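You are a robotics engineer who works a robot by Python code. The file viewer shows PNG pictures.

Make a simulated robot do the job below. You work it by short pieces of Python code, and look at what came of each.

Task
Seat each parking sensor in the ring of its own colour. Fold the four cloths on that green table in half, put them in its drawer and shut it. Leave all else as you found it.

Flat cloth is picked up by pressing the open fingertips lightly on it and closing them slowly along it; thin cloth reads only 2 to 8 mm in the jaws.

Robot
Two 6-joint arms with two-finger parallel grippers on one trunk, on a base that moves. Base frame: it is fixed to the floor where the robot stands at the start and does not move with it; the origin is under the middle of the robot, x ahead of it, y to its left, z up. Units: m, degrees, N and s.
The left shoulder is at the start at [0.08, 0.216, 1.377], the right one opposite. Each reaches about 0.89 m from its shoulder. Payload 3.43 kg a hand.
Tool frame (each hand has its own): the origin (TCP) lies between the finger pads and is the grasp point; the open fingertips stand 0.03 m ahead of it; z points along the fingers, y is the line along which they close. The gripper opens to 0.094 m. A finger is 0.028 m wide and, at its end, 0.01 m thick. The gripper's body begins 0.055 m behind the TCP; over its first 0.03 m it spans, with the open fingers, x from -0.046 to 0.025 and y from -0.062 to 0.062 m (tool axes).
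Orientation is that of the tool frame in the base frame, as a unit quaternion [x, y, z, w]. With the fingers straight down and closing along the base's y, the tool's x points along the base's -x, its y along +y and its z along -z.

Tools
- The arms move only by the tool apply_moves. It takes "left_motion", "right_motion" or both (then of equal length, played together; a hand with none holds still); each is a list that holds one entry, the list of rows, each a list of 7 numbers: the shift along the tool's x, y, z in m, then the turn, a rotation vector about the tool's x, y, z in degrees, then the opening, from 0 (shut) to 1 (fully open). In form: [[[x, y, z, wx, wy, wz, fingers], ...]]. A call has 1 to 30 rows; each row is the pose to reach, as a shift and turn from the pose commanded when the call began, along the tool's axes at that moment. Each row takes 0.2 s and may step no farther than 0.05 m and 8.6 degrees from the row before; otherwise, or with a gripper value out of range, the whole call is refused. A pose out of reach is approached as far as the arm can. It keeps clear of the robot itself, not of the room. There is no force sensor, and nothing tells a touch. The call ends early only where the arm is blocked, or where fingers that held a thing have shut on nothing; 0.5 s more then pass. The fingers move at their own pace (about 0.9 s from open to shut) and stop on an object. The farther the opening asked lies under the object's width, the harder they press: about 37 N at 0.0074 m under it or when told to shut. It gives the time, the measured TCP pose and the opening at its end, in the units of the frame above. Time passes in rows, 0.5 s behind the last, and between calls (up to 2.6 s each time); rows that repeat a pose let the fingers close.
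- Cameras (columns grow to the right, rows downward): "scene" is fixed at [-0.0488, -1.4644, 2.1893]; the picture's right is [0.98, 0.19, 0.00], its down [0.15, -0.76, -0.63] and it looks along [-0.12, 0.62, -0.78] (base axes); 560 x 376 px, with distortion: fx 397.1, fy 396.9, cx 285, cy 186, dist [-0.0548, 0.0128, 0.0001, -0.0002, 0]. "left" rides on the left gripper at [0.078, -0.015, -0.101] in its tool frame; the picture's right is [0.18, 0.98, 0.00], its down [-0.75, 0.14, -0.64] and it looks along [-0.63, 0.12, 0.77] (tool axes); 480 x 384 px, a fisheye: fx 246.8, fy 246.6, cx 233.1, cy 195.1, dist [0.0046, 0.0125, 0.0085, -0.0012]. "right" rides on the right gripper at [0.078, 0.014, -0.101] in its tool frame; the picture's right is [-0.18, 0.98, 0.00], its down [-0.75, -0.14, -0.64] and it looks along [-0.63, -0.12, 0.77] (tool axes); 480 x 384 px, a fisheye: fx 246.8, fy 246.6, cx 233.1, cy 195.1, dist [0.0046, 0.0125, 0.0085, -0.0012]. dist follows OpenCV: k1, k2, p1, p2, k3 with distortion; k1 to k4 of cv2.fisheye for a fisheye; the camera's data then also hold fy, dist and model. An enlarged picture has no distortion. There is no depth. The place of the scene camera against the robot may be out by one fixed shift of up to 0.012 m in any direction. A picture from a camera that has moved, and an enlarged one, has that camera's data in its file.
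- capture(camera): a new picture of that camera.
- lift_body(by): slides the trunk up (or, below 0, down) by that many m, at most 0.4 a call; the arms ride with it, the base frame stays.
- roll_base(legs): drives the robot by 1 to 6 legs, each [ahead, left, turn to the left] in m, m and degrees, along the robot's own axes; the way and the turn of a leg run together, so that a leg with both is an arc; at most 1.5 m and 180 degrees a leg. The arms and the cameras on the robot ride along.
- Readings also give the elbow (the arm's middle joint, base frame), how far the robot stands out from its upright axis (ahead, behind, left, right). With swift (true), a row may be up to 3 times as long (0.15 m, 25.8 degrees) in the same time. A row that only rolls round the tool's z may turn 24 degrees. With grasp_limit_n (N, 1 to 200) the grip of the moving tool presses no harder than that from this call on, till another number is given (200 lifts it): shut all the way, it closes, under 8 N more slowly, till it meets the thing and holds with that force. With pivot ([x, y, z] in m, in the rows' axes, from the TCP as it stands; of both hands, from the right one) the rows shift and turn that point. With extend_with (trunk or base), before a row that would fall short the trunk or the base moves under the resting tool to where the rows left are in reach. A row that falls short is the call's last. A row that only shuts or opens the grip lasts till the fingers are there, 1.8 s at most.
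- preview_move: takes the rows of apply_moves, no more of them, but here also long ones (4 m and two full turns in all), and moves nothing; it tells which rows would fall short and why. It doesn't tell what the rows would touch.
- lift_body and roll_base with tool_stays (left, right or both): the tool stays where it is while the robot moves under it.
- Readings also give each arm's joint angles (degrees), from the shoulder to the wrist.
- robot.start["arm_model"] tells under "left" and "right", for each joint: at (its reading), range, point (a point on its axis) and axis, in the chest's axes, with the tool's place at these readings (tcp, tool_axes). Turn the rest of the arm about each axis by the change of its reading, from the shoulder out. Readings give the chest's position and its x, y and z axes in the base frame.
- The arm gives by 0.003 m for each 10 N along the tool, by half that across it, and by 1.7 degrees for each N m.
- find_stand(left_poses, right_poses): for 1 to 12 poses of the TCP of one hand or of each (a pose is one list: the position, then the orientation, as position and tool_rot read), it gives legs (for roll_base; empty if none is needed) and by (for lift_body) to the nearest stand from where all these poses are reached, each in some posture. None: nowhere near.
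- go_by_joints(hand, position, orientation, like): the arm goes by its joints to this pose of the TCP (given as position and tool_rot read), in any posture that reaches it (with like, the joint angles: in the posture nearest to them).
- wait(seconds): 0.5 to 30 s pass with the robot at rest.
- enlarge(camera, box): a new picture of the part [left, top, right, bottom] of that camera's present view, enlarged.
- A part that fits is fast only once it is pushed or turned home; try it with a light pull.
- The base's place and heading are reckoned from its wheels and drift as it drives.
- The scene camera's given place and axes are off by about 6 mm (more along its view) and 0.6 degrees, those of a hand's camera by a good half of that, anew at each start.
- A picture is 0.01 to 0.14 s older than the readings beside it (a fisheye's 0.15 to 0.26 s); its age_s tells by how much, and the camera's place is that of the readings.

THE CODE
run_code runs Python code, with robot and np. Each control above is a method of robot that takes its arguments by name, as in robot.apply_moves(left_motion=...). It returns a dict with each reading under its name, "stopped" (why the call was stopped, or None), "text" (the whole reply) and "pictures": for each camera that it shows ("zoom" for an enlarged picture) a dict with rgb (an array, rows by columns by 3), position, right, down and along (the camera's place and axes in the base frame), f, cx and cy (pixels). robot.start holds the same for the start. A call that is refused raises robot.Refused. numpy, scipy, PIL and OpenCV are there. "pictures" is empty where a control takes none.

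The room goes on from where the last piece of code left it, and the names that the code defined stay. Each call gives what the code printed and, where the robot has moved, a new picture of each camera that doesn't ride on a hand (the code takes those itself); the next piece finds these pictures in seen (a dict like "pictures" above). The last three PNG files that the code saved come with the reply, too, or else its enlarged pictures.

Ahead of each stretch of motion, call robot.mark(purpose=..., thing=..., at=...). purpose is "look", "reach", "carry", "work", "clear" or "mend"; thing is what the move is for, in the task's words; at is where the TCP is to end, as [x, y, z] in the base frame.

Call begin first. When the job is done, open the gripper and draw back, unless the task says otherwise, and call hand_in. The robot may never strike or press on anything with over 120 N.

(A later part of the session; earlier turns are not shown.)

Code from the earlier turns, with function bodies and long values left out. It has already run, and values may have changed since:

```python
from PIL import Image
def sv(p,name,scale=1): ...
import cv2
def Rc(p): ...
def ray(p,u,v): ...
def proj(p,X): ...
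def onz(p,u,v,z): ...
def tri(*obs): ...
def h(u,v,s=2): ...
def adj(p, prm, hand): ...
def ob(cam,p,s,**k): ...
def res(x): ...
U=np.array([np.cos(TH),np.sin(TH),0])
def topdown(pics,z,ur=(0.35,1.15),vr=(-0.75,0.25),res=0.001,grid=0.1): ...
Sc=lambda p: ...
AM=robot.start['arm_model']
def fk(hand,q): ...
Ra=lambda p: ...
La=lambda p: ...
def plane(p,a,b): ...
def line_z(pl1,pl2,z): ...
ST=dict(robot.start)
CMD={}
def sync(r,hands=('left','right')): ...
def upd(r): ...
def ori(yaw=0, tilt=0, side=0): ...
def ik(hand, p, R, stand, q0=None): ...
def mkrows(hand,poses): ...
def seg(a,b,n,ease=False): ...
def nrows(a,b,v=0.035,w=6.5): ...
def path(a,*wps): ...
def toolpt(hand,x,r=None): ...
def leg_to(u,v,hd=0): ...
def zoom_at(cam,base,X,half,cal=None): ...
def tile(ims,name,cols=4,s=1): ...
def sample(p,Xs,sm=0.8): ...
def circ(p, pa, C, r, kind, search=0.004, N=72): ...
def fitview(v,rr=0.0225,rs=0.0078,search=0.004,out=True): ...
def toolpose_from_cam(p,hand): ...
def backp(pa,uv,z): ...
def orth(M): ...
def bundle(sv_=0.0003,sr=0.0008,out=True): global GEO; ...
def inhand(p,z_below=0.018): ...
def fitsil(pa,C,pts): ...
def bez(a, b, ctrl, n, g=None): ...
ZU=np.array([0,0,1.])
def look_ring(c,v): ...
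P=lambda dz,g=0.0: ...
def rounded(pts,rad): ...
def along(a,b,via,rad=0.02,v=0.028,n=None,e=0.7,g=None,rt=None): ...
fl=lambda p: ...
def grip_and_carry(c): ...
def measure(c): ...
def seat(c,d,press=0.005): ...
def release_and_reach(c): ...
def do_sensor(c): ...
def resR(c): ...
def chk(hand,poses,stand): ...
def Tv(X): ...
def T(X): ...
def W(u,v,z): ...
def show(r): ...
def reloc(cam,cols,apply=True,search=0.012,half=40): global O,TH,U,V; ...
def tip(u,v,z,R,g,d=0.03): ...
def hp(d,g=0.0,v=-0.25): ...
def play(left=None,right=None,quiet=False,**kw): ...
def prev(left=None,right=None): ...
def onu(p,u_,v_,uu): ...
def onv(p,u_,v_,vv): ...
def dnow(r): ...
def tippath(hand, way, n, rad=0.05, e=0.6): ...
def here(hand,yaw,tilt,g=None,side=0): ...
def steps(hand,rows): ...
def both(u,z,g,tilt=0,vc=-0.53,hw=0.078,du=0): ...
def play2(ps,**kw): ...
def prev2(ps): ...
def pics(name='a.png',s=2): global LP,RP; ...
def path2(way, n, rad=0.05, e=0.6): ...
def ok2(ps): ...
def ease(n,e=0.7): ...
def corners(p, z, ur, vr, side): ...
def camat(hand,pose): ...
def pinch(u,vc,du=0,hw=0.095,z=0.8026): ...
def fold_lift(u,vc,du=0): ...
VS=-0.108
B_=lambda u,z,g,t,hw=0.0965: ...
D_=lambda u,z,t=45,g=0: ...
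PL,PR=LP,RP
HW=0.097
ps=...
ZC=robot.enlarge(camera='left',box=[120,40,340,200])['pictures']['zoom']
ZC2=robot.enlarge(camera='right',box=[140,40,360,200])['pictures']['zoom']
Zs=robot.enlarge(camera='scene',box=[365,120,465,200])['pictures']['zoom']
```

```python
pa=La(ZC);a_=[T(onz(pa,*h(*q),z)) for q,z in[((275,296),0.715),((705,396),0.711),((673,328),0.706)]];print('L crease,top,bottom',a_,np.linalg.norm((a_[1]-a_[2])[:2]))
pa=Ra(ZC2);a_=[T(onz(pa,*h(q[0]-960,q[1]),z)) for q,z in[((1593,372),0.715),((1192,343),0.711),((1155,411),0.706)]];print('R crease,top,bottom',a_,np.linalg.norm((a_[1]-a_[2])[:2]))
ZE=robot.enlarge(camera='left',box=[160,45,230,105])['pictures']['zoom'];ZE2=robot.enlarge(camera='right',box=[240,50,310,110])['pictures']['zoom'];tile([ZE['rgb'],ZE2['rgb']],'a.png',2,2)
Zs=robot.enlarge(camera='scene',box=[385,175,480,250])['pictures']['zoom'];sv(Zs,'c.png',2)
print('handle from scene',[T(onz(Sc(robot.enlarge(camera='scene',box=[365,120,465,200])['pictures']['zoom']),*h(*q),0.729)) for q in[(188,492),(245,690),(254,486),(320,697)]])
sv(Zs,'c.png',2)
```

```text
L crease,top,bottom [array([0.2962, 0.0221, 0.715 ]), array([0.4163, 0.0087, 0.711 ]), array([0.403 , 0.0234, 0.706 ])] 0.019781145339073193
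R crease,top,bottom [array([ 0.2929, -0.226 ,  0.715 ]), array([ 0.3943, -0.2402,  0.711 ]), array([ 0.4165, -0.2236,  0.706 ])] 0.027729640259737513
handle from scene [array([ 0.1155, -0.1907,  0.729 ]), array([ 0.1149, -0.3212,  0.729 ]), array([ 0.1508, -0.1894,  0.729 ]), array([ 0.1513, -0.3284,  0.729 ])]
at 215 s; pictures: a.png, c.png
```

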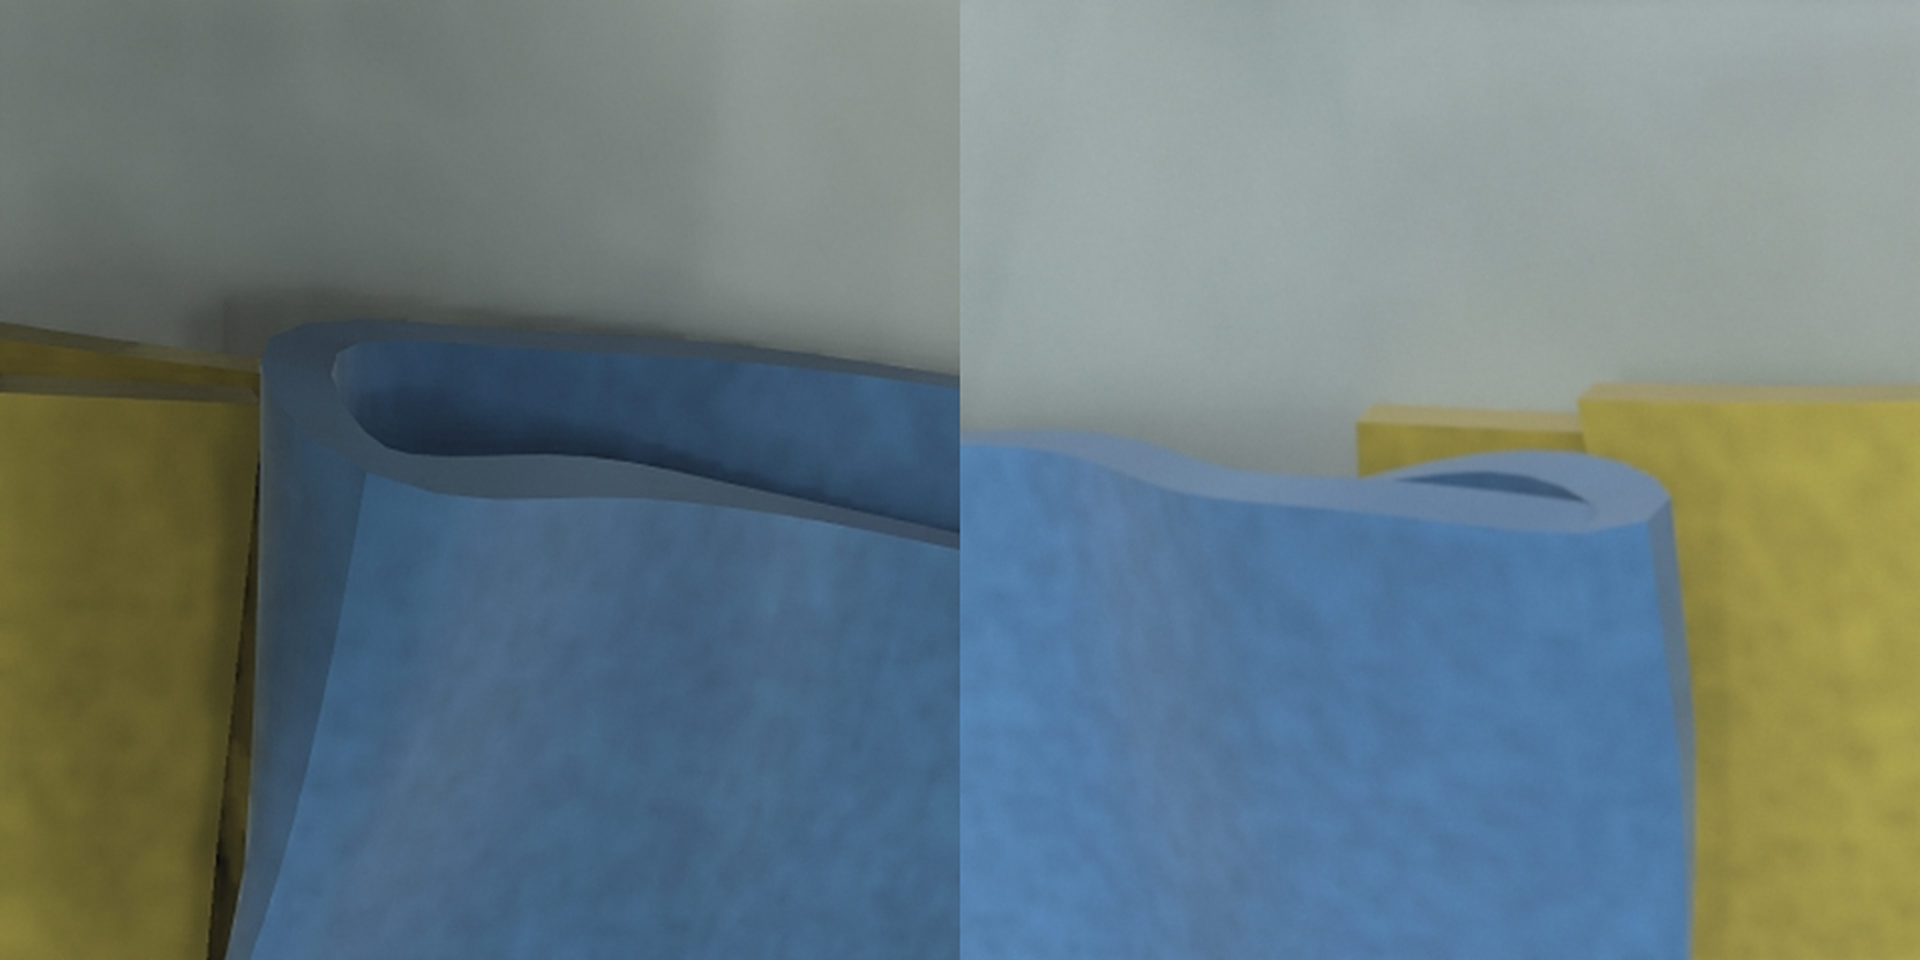

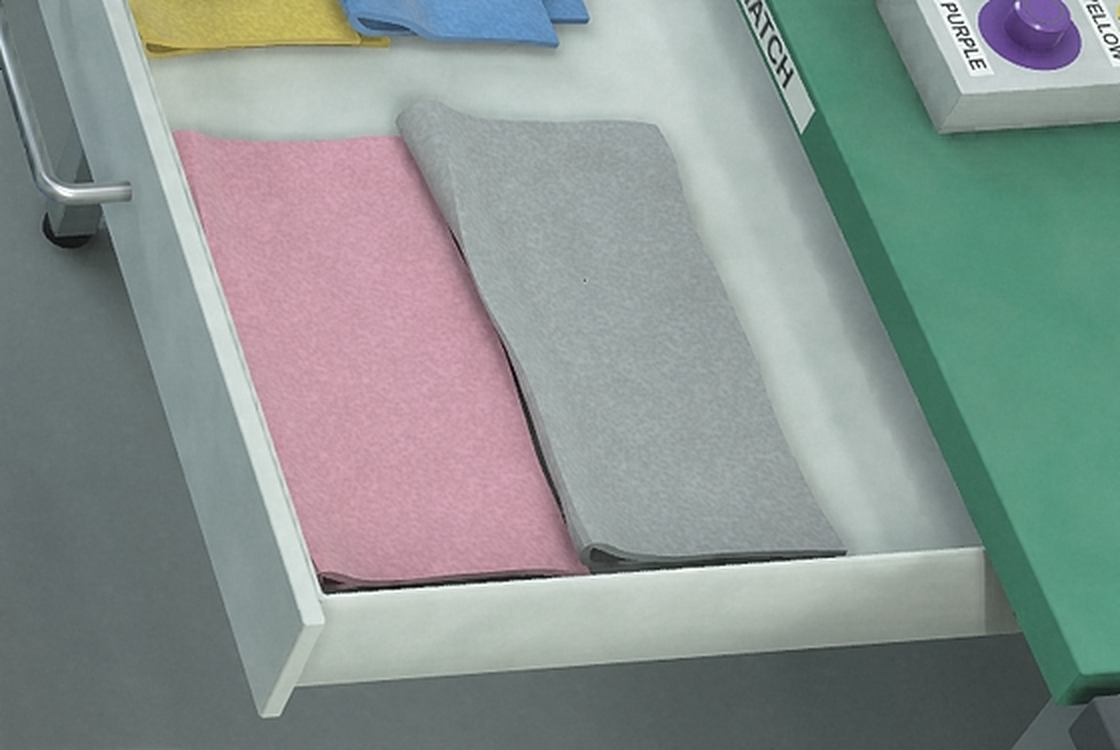

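```python
pe=camat('right',tip(0.3247,-0.2053,0.7197,ori(90,32),0))
for nm,q0,q1 in(('bottom',(1260,226),(1155,411)),('top',(1274,191),(1192,343))):
    X,e=tri((pe,*h(q0[0]-960,q0[1])),(Ra(ZC2),*h(q1[0]-960,q1[1])));print(nm,T(X),e)
pe=camat('left',tip(0.325,-0.0119,0.7197,ori(-90,32),0))
for nm,q0,q1 in(('bottom',(623,186),(673,328)),('top',(641,225),(705,396))):
    X,e=tri((pe,*h(*q0)),(La(ZC),*h(*q1)));print('L',nm,T(X),e)
tile([topdown([Ra(RP),Ra(ZC2)],0.709,ur=(0.27,0.45),vr=(-0.30,-0.12),res=0.0002,grid=0.01)],'a.png',1)
```

```text
bottom [ 0.4255 -0.2209  0.6949] [0.0003, 0.0003]
top [ 0.4036 -0.238   0.698 ] [0.0003, 0.0003]
L bottom [0.4115 0.0215 0.6945] [0.0004, 0.0004]
L top [0.4245 0.0063 0.701 ] [0.0002, 0.0002]
at 215 s; pictures: a.png
```

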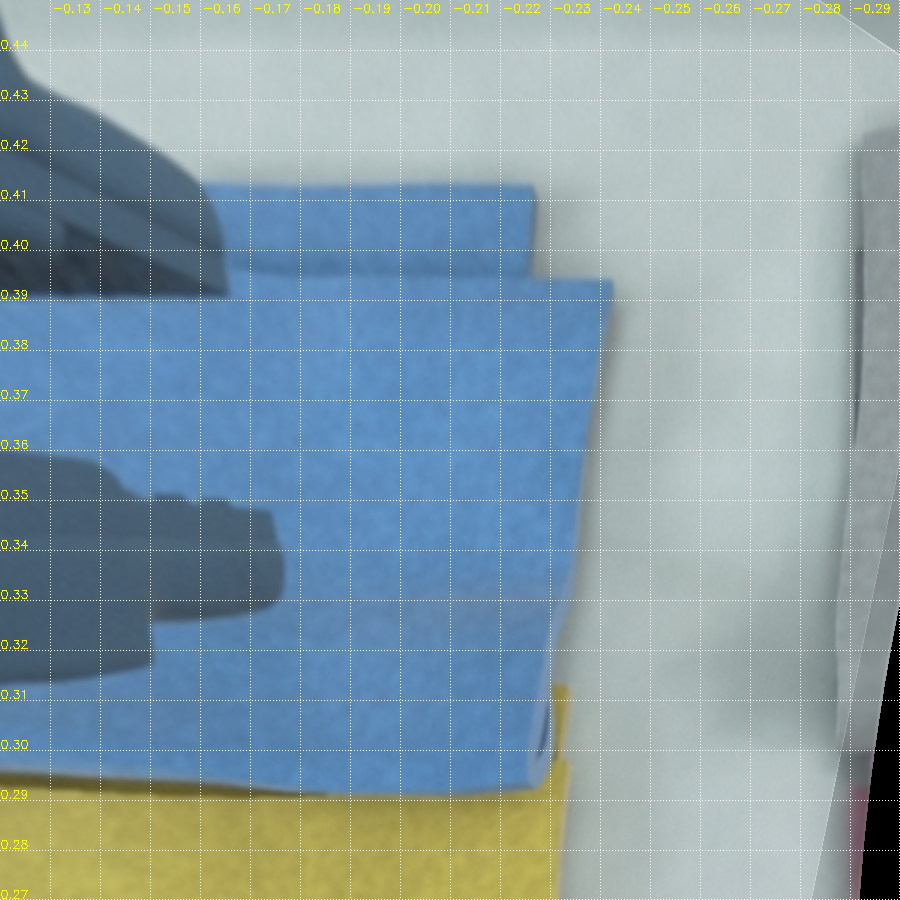

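```python
c1=camat('left',tip(0.2399,-0.0118,0.79,ori(-90,15),0));c2=camat('right',tip(0.6144,-0.0883,0.8339,ori(90,0),0))
c3=camat('right',tip(0.2394,-0.2053,0.7899,ori(90,15),0));c4=camat('left',tip(0.6146,0.1017,0.8341,ori(-90,0),0))
X,e=tri((c1,*h(579,162)),(c2,*h(878,290)));print('yellow bottom L',T(X),e)
X,e=tri((c3,*h(352,176)),(c4,*h(127,480)));print('yellow bottom R',T(X),e)
X,e=tri((c3,*h(352,176)),(Ra(ZC2),*h(540,362)));print('yellow bottom R',T(X),e)
Zq=robot.enlarge(camera='scene',box=[365,120,465,200])['pictures']['zoom']
X,e=tri((Sc(Zq),*h(751,533)),(Ra(ZC2),*h(195,411)));print('blue bottom R',T(X),e)
X,e=tri((Sc(Zq),*h(723,555)),(Ra(ZC2),*h(232,343)));print('blue top R',T(X),e)
sv(ZC2,'a.png',1)
```

```text
yellow bottom L [0.3168 0.0172 0.6947] [0.0017, 0.0017]
yellow bottom R [ 0.316  -0.2303  0.7005] [0.0008, 0.0008]
yellow bottom R [ 0.3174 -0.2284  0.7002] [0.0023, 0.0023]
blue bottom R [ 0.412  -0.2252  0.7101] [0.001, 0.001]
blue top R [ 0.3913 -0.241   0.7131] [0.0013, 0.0013]
at 215 s; pictures: a.png
```

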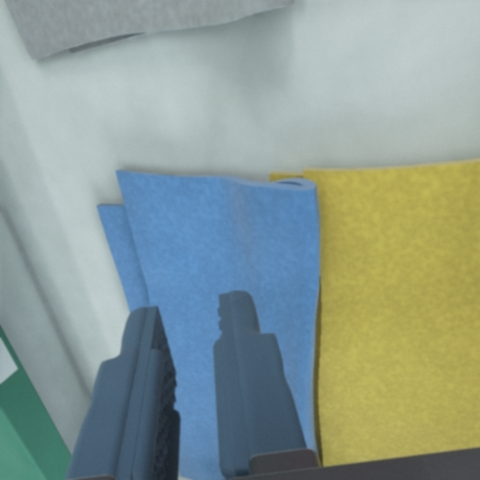

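```python
M_=lambda u,v,z:tip(u+0.0154,v,z+0.0083,ori(90,30),0.2)
robot.mark(purpose='mend',thing='blue cloth',at=fl(M_(0.41,-0.236,0.70)[0]))
a=CMD['right'];b=M_(0.388,-0.241,0.714)
rows=along(a,b,[b[0]+ZU*0.05-U*0.02],0.05,n=7)+[b,b]
p=prev(right=rows);r=play(right=rows)
ZF=robot.enlarge(camera='right',box=[170,80,310,200])['pictures']['zoom'];sv(ZF,'a.png',2)
```

```text
every row is in reach
t 216.8 stopped None base [-0.0389, -0.0854, 15.6] uv [-0.058  -0.0699] chest z 1.2407
  left tip [ 0.3149 -0.0123  0.8032] err mm [-0.3 -0.7  0.1] deg [-0.28 -0.06  0.07] w 0.0192 [-40.1, -11.3, 0.0, 133.8, -15.6, -102.8, -56.6]
  right tip [ 0.4031 -0.242   0.7223] err mm [-0.2 -0.9  0. ] deg [-0.16  0.06 -0.21] w 0.0185 [-8.4, -14.3, 0.0, 119.2, -4.5, -75.4, -81.4]
at 217 s; pictures: scene, a.png
```

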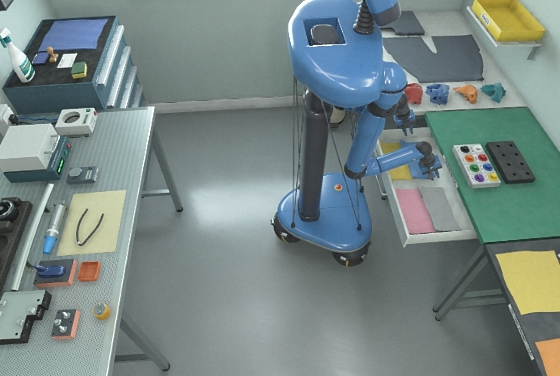

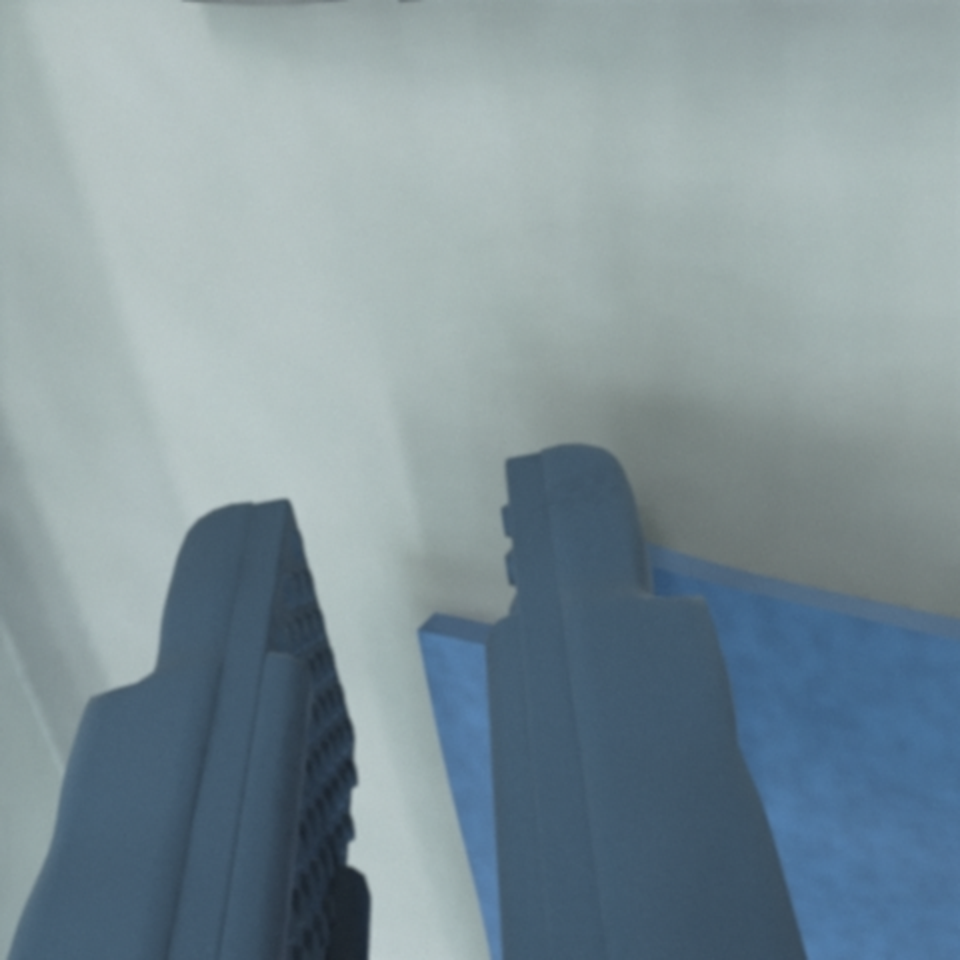

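```python
X,e=tri((Ra(ZF),*h(419,632)),(Ra(ZC2),*h(195,411)));print('bottom corner',T(X),e);zb=T(X)[2]
print('its underside',onv(Ra(ZF),*h(434,613),T(X)[1]))
for z in(zb,zb+0.003): print('top corner',T(onz(Ra(ZC2),*h(232,343),z)),'edge',T(onz(Ra(ZF),*h(655,566),z)),T(onz(Ra(ZF),*h(950,636),z)))
```

```text
bottom corner [ 0.4213 -0.222   0.7003] [0.0002, 0.0002]
its underside [ 0.4217 -0.222   0.6962]
top corner [ 0.4019 -0.2381  0.7003] edge [ 0.3897 -0.2346  0.7003] [ 0.3595 -0.2304  0.7003]
top corner [ 0.3998 -0.2387  0.7033] edge [ 0.3883 -0.2365  0.7033] [ 0.3587 -0.2324  0.7033]
at 217 s; pictures: none, as the robot has not moved
```

```python
rows=[M_(0.390,-0.2395,z) for z in(0.707,0.701,0.698,0.698)]
r=play(right=rows)
e=r['right_position'][2]-CMD['right'][0][2]
if 0.0006<e<0.004:
    rows=[M_(0.390+0.02*s,-0.2395+0.004*s,0.6982) for s in ease(5)]+[M_(0.41,-0.2355,0.6982)]
    r=play(right=rows)
ZF=robot.enlarge(camera='right',box=[170,80,310,200])['pictures']['zoom'];sv(ZF,'a.png',2)
Zs=robot.enlarge(camera='scene',box=[380,130,460,190])['pictures']['zoom'];sv(Zs,'c.png',2);pics('b.png')
```

```text
t 217.8 stopped None base [-0.0389, -0.0854, 15.6] uv [-0.058  -0.0699] chest z 1.2408
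  left tip [ 0.3144 -0.0123  0.8034] err mm [-0.7 -0.7  0.3] deg [-0.28 -0.06  0.07] w 0.0192 [-40.1, -11.3, 0.0, 133.8, -15.6, -102.8, -56.6]
  right tip [ 0.4054 -0.2401  0.7088] err mm [-0.1 -0.6  2.5] deg [ 0.04 -0.05 -0.11] w 0.018 [-8.6, -14.2, 0.0, 116.6, -4.6, -72.7, -80.9]
t 219.3 stopped None base [-0.0389, -0.0854, 15.6] uv [-0.058  -0.0699] chest z 1.2407
  left tip [ 0.3144 -0.0123  0.8034] err mm [-0.7 -0.7  0.3] deg [-0.28 -0.06  0.07] w 0.0192 [-40.1, -11.3, 0.0, 133.8, -15.6, -102.8, -56.6]
  right tip [ 0.4251 -0.2362  0.7088] err mm [-0.3 -0.7  2.3] deg [-0.05 -0.12  0.  ] w 0.018 [-8.7, -11.0, 0.0, 113.8, -4.6, -73.2, -80.8]
at 219 s; pictures: scene, a.png, c.png, b.png
```

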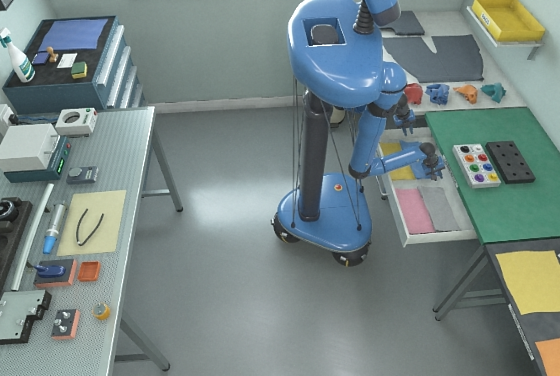

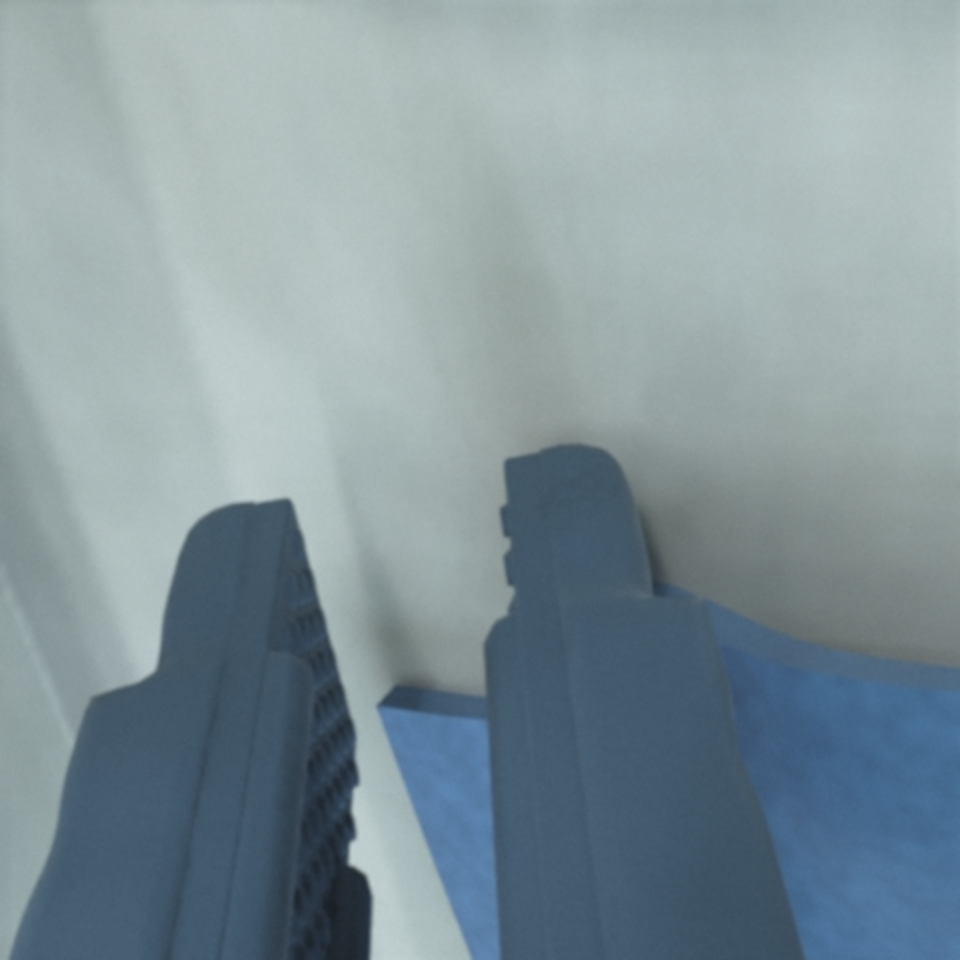

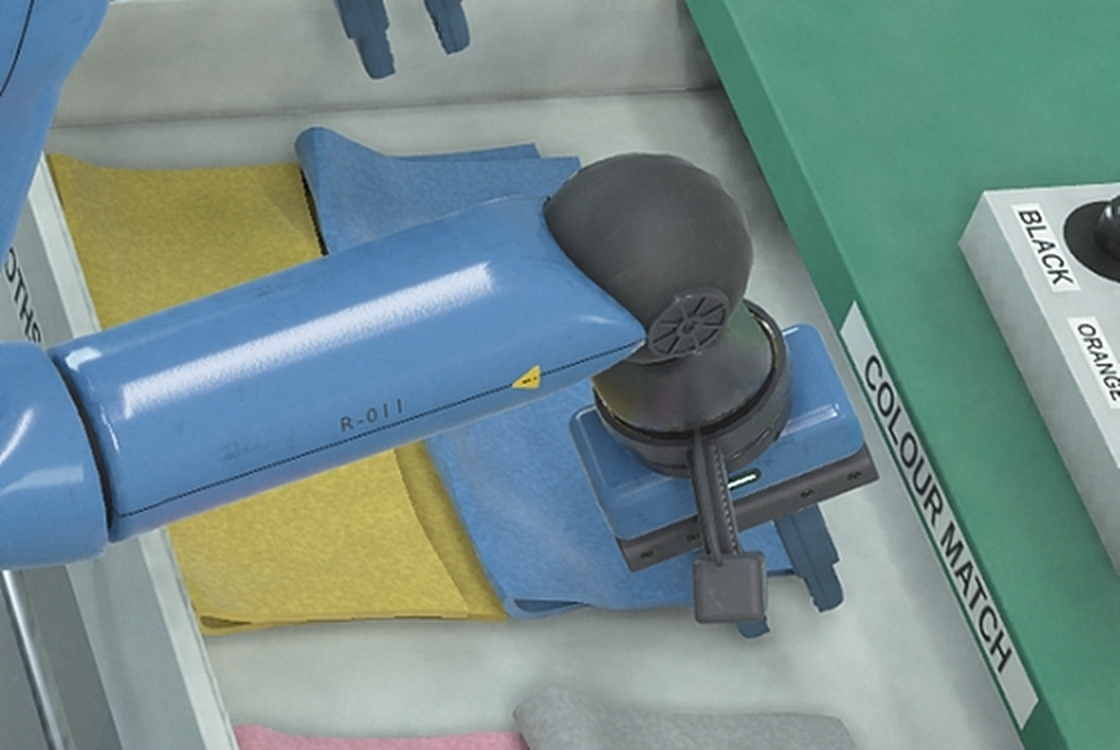

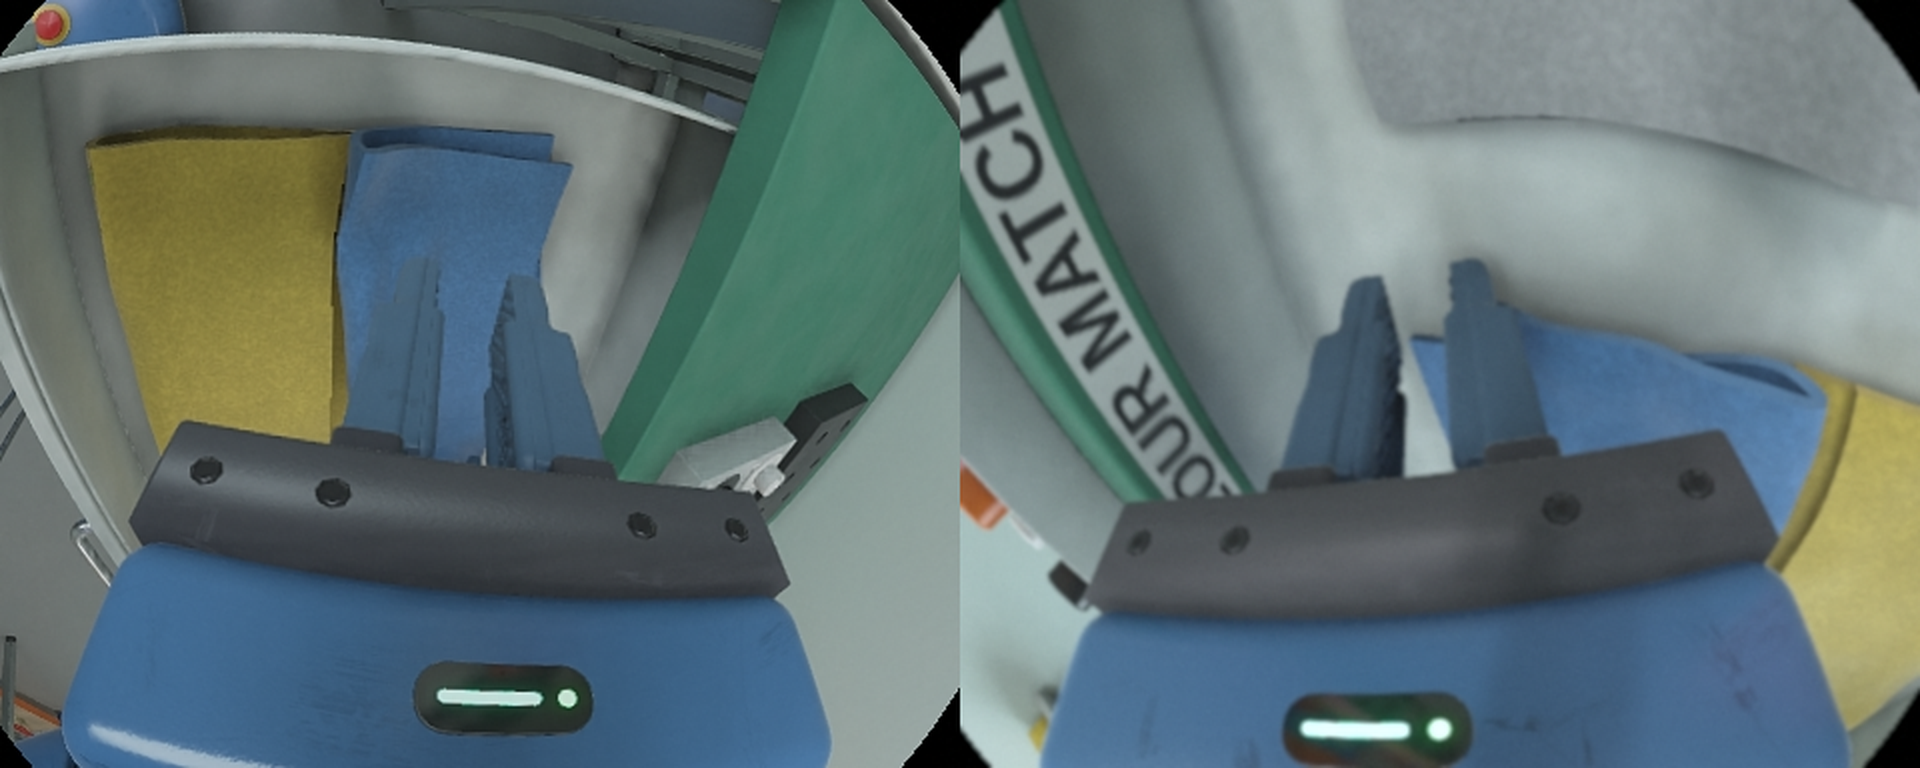

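```python
pics('a.png',2)
SP=robot.capture(camera='scene')['pictures']['scene']
tile([SP['rgb']],'b.png',1,2)
```

```text
at 219 s; pictures: a.png, b.png
```

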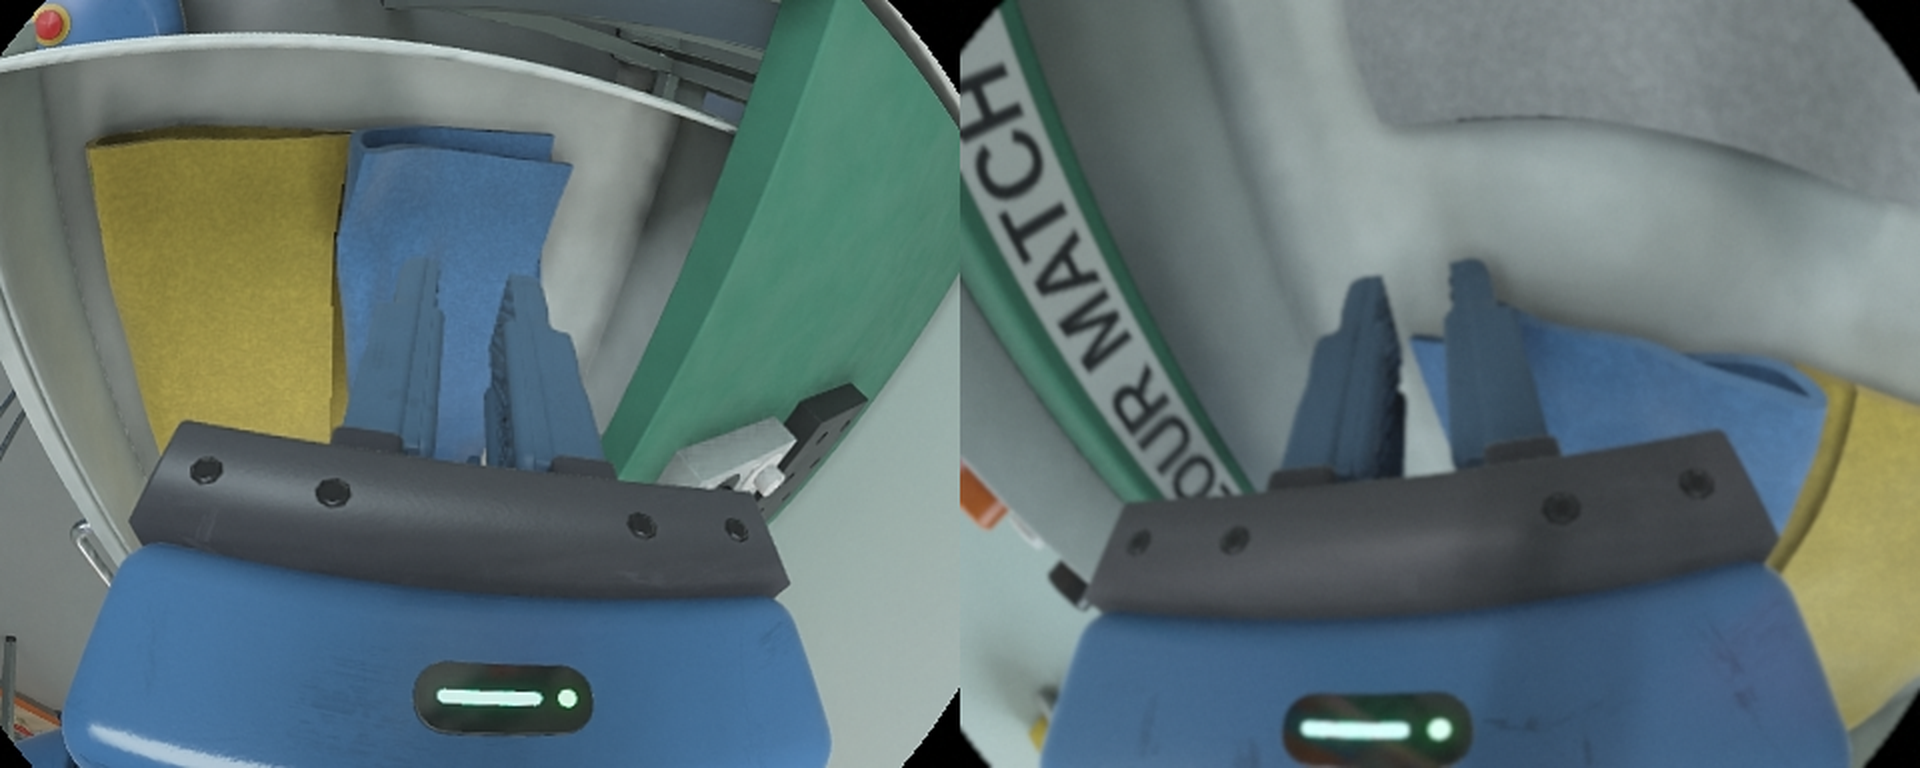

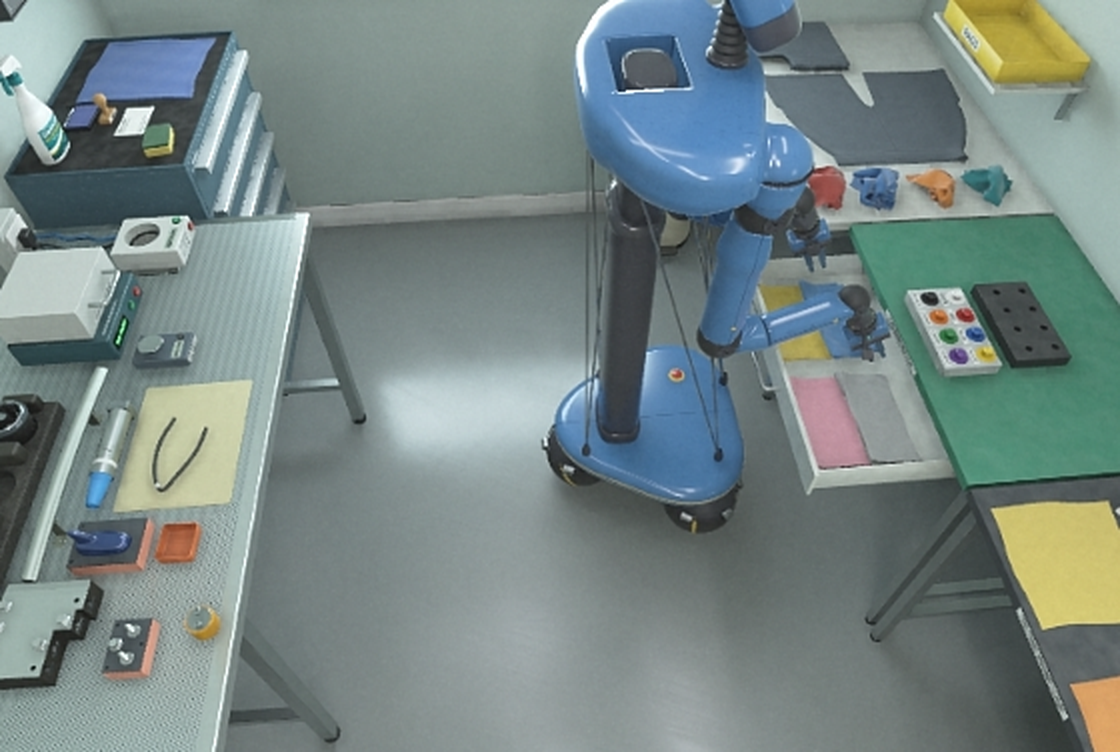

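```python
def hr(d,g=0.0,v=-0.25,t0=0,t1=30):
    return tip(0.417-d,v,0.729,ori(90,t1+(t0-t1)*min(1,max(0,d)/0.30)),g,0.016)
for cz in (1.24,1.30,1.35,1.40):
    print('chest',cz)
    q=np.array(ST['right_joint angles'])
    for lab,ps in [('above',tip(0.117,-0.25,0.80,ori(90,0),0.3)),('d.30',hr(0.30)),('d.2',hr(0.2)),('d.1',hr(0.1)),('d0',hr(0))]:
        o=ik('right',ps[0],ps[1],(-0.058,-0.070,0,cz),q);q=o[0];print('  ',lab,*o)
print(AM['right']['range'])
Z=robot.enlarge(camera='scene',box=[370,125,480,250])['pictures']['zoom'];sv(Z,'a.png',1.5)
```

```text
chest 1.24
   above [ -20.  -36.    0.  147.    0. -115.  -70.] 34.0 [-0.15 -0.35  0.92]
   d.30 [-20. -43.   0. 140.   0. -97. -70.] 0.0 [-0.18 -0.36  0.95]
   d.2 [-13. -31.   0. 134.  -2. -93. -78.] 0.0 [-0.13 -0.32  0.91]
   d.1 [ -9. -21.   0. 126.  -3. -86. -81.] 0.0 [-0.07 -0.3   0.89]
   d0 [ -7. -11.   0. 115.  -4. -75. -83.] 0.0 [-0.01 -0.29  0.88]
chest 1.3
   above [ -20.  -42.    0.  144.    0. -102.  -70.] 0.0 [-0.18 -0.36  1.01]
   d.30 [-20. -42.   0. 128.   0. -87. -70.] 0.0 [-0.18 -0.36  1.  ]
   d.2 [-13. -32.   0. 124.  -2. -82. -77.] 0.0 [-0.13 -0.32  0.97]
   d.1 [ -9. -21.   0. 116.  -3. -75. -80.] 0.0 [-0.07 -0.3   0.95]
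   d0 [ -7. -11.   0. 105.  -4. -64. -82.] 0.0 [-0.01 -0.29  0.94]
chest 1.35
   above [-20. -42.   0. 135.   0. -93. -70.] 0.0 [-0.18 -0.36  1.06]
   d.30 [-20. -40.   0. 119.   0. -79. -70.] 0.0 [-0.17 -0.36  1.05]
   d.2 [-13. -30.   0. 114.  -2. -74. -77.] 0.0 [-0.13 -0.32  1.02]
   d.1 [ -9. -20.   0. 106.  -3. -66. -80.] 0.0 [-0.07 -0.3   1.  ]
   d0 [ -7. -10.   0.  95.  -4. -55. -81.] 0.0 [-0.   -0.29  0.99]
chest 1.4
   above [-20. -41.   0. 126.   0. -84. -70.] 0.0 [-0.18 -0.36  1.1 ]
   d.30 [-20. -37.   0. 108.   0. -71. -70.] 0.0 [-0.15 -0.35  1.09]
   d.2 [-13. -28.   0. 103.  -2. -66. -76.] 0.0 [-0.11 -0.32  1.06]
   d.1 [ -9. -18.   0.  95.  -4. -57. -79.] 0.0 [-0.06 -0.3   1.04]
   d0 [ -7.  -8.   0.  83.  -5. -46. -80.] 0.0 [ 0.01 -0.29  1.04]
[[-107.0, 107.0], [-66.0, 124.0], [0.0, 0.0], [2.0, 147.0], [-164.0, 164.0], [-115.0, 115.0], [-172.0, 172.0]]
at 219 s; pictures: a.png
```

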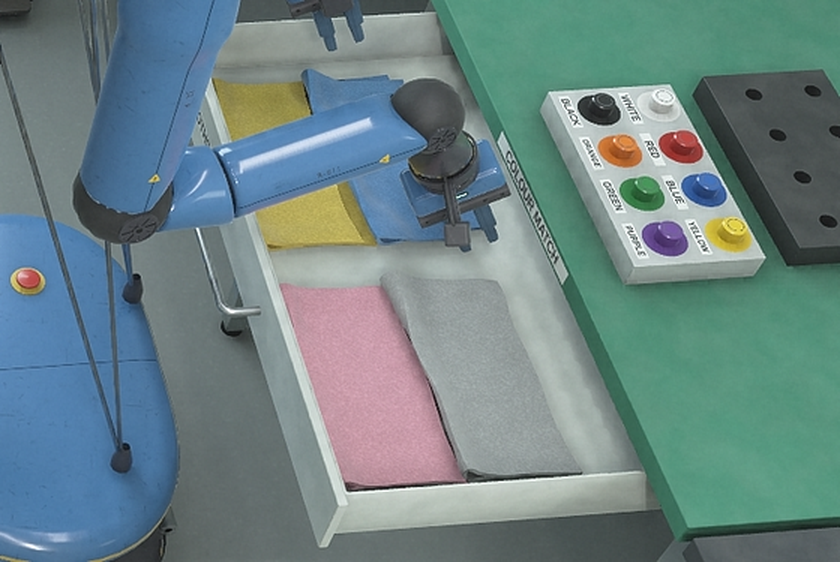

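```python
robot.mark(purpose='clear',thing='blue cloth',at=fl(CMD['right'][0]+[0,0,0.11]))
r=robot.lift_body(by=0.11);upd(r);sync(r);show(r)
pics('a.png',2)
Z=robot.enlarge(camera='scene',box=[370,125,480,250])['pictures']['zoom'];sv(Z,'b.png',1.5)
```

```text
t 221.2 stopped None base [-0.0389, -0.0854, 15.6] uv [-0.058  -0.0699] chest z 1.3506
  left tip [ 0.3151 -0.0126  0.9124] err mm [0. 0. 0.] deg [0. 0. 0.] w 0.0192 [-40.1, -11.2, 0.0, 133.6, -15.6, -102.8, -56.6]
  right tip [ 0.4253 -0.2362  0.8157] err mm [0. 0. 0.] deg [0. 0. 0.] w 0.0185 [-8.8, -11.0, 0.0, 113.3, -4.8, -72.8, -80.7]
at 221 s; pictures: scene, a.png, b.png
```

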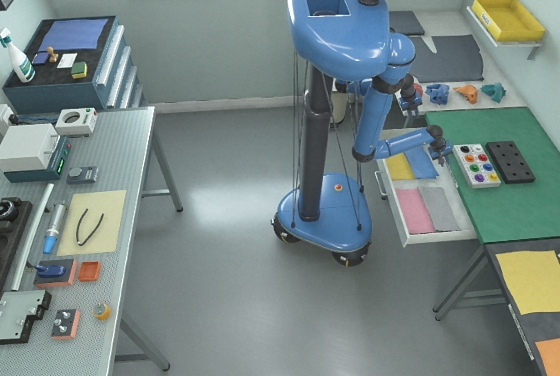

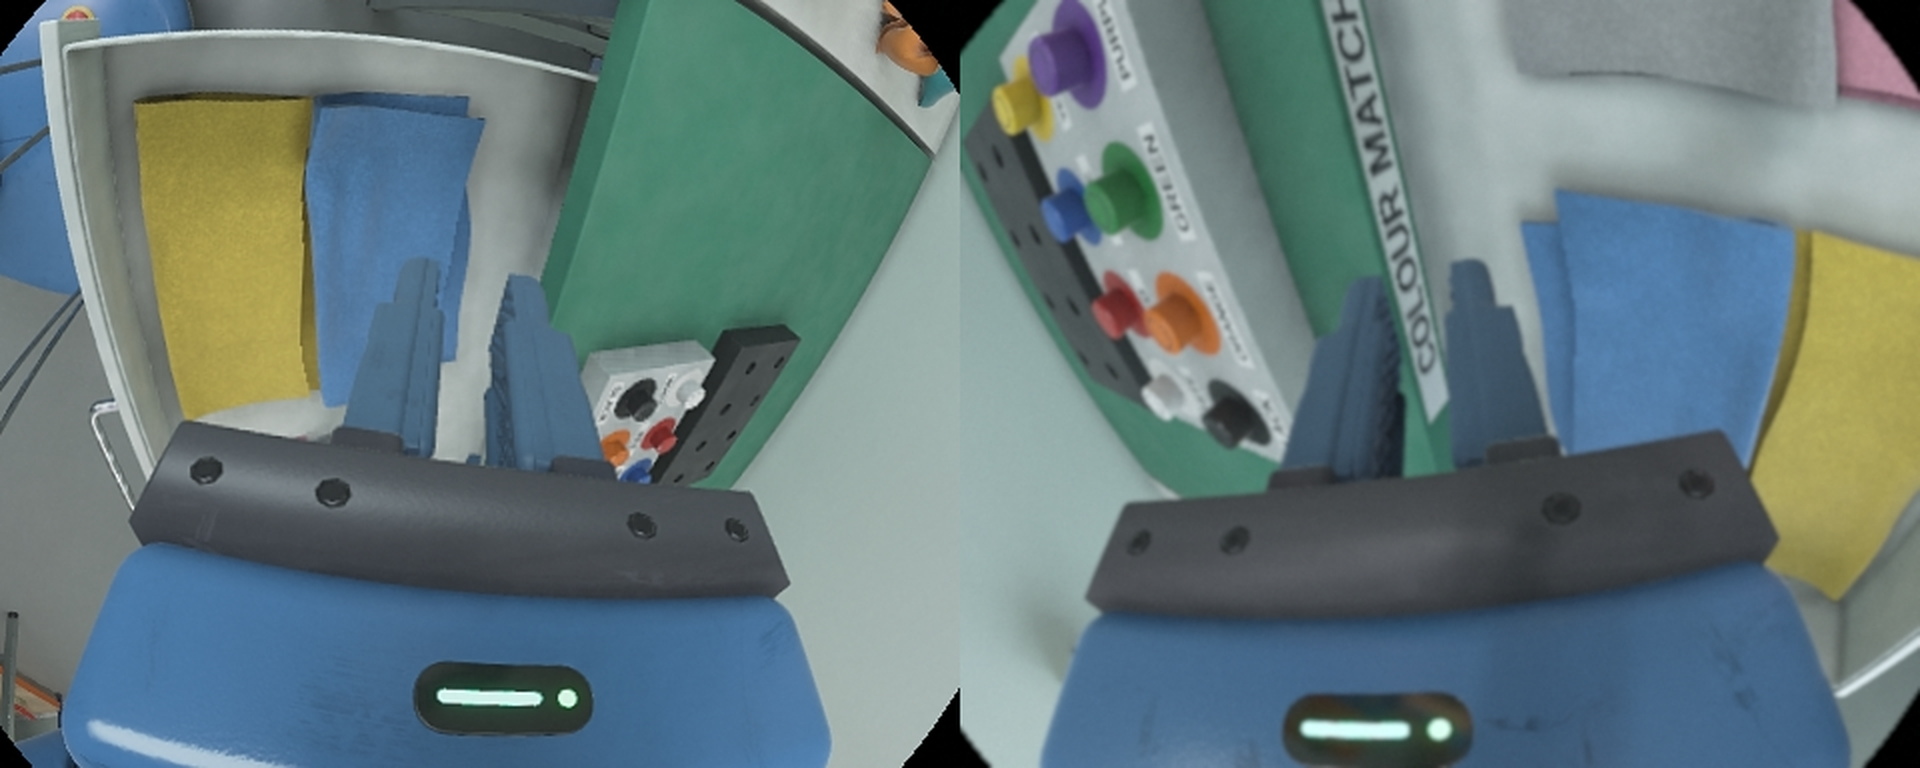

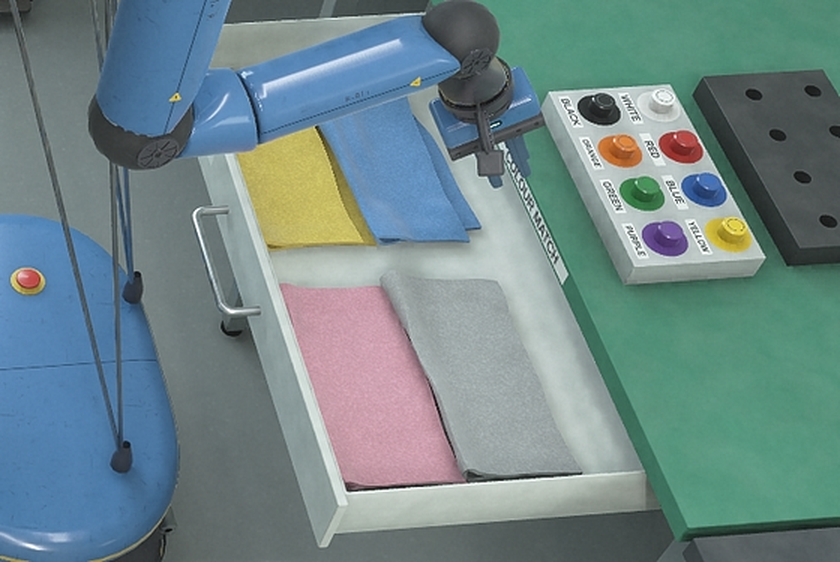

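```python
Rp=Ra(RP);Lp=La(LP)
a=T(onz(Rp,280.5,111.5,0.699));b=T(onz(Rp,299,95,0.701));print(a,b,np.linalg.norm((a-b)[:2]))
a=T(onz(Lp,234,48.5,0.699));b=T(onz(Lp,242.5,59.5,0.702));print(a,b,np.linalg.norm((a-b)[:2]))
t1=topdown([Lp],0.70,(0.1,0.5),(-0.35,0.1),0.0005,0.05);t2=topdown([Rp],0.70,(0.1,0.5),(-0.35,0.1),0.0005,0.05)
tile([t1,t2],'a.png',2,1)
im=Image.fromarray(Z['rgb']).resize((Z['rgb'].shape[1]*2,Z['rgb'].shape[0]*2),Image.LANCZOS);im=np.array(im)
Zc=Sc(Z)
for v in np.arange(-0.33,-0.18,0.02):
    x=proj(Zc,W(0.117,v,0.729))*2;cv2.circle(im,(int(x[0]),int(x[1])),2,(255,0,0),-1)
for v in np.arange(-0.58,0.06,0.04):
    x=proj(Zc,W(0.151,v,0.772))*2;cv2.circle(im,(int(x[0]),int(x[1])),2,(255,0,255),-1)
Image.fromarray(im).save('b.png')
```

```text
[ 0.4407 -0.2151  0.699 ] [ 0.419  -0.2347  0.701 ] 0.02922329857242955
[0.4039 0.0251 0.699 ] [0.419  0.0109 0.702 ] 0.020738580588115903
at 221 s; pictures: a.png, b.png
```

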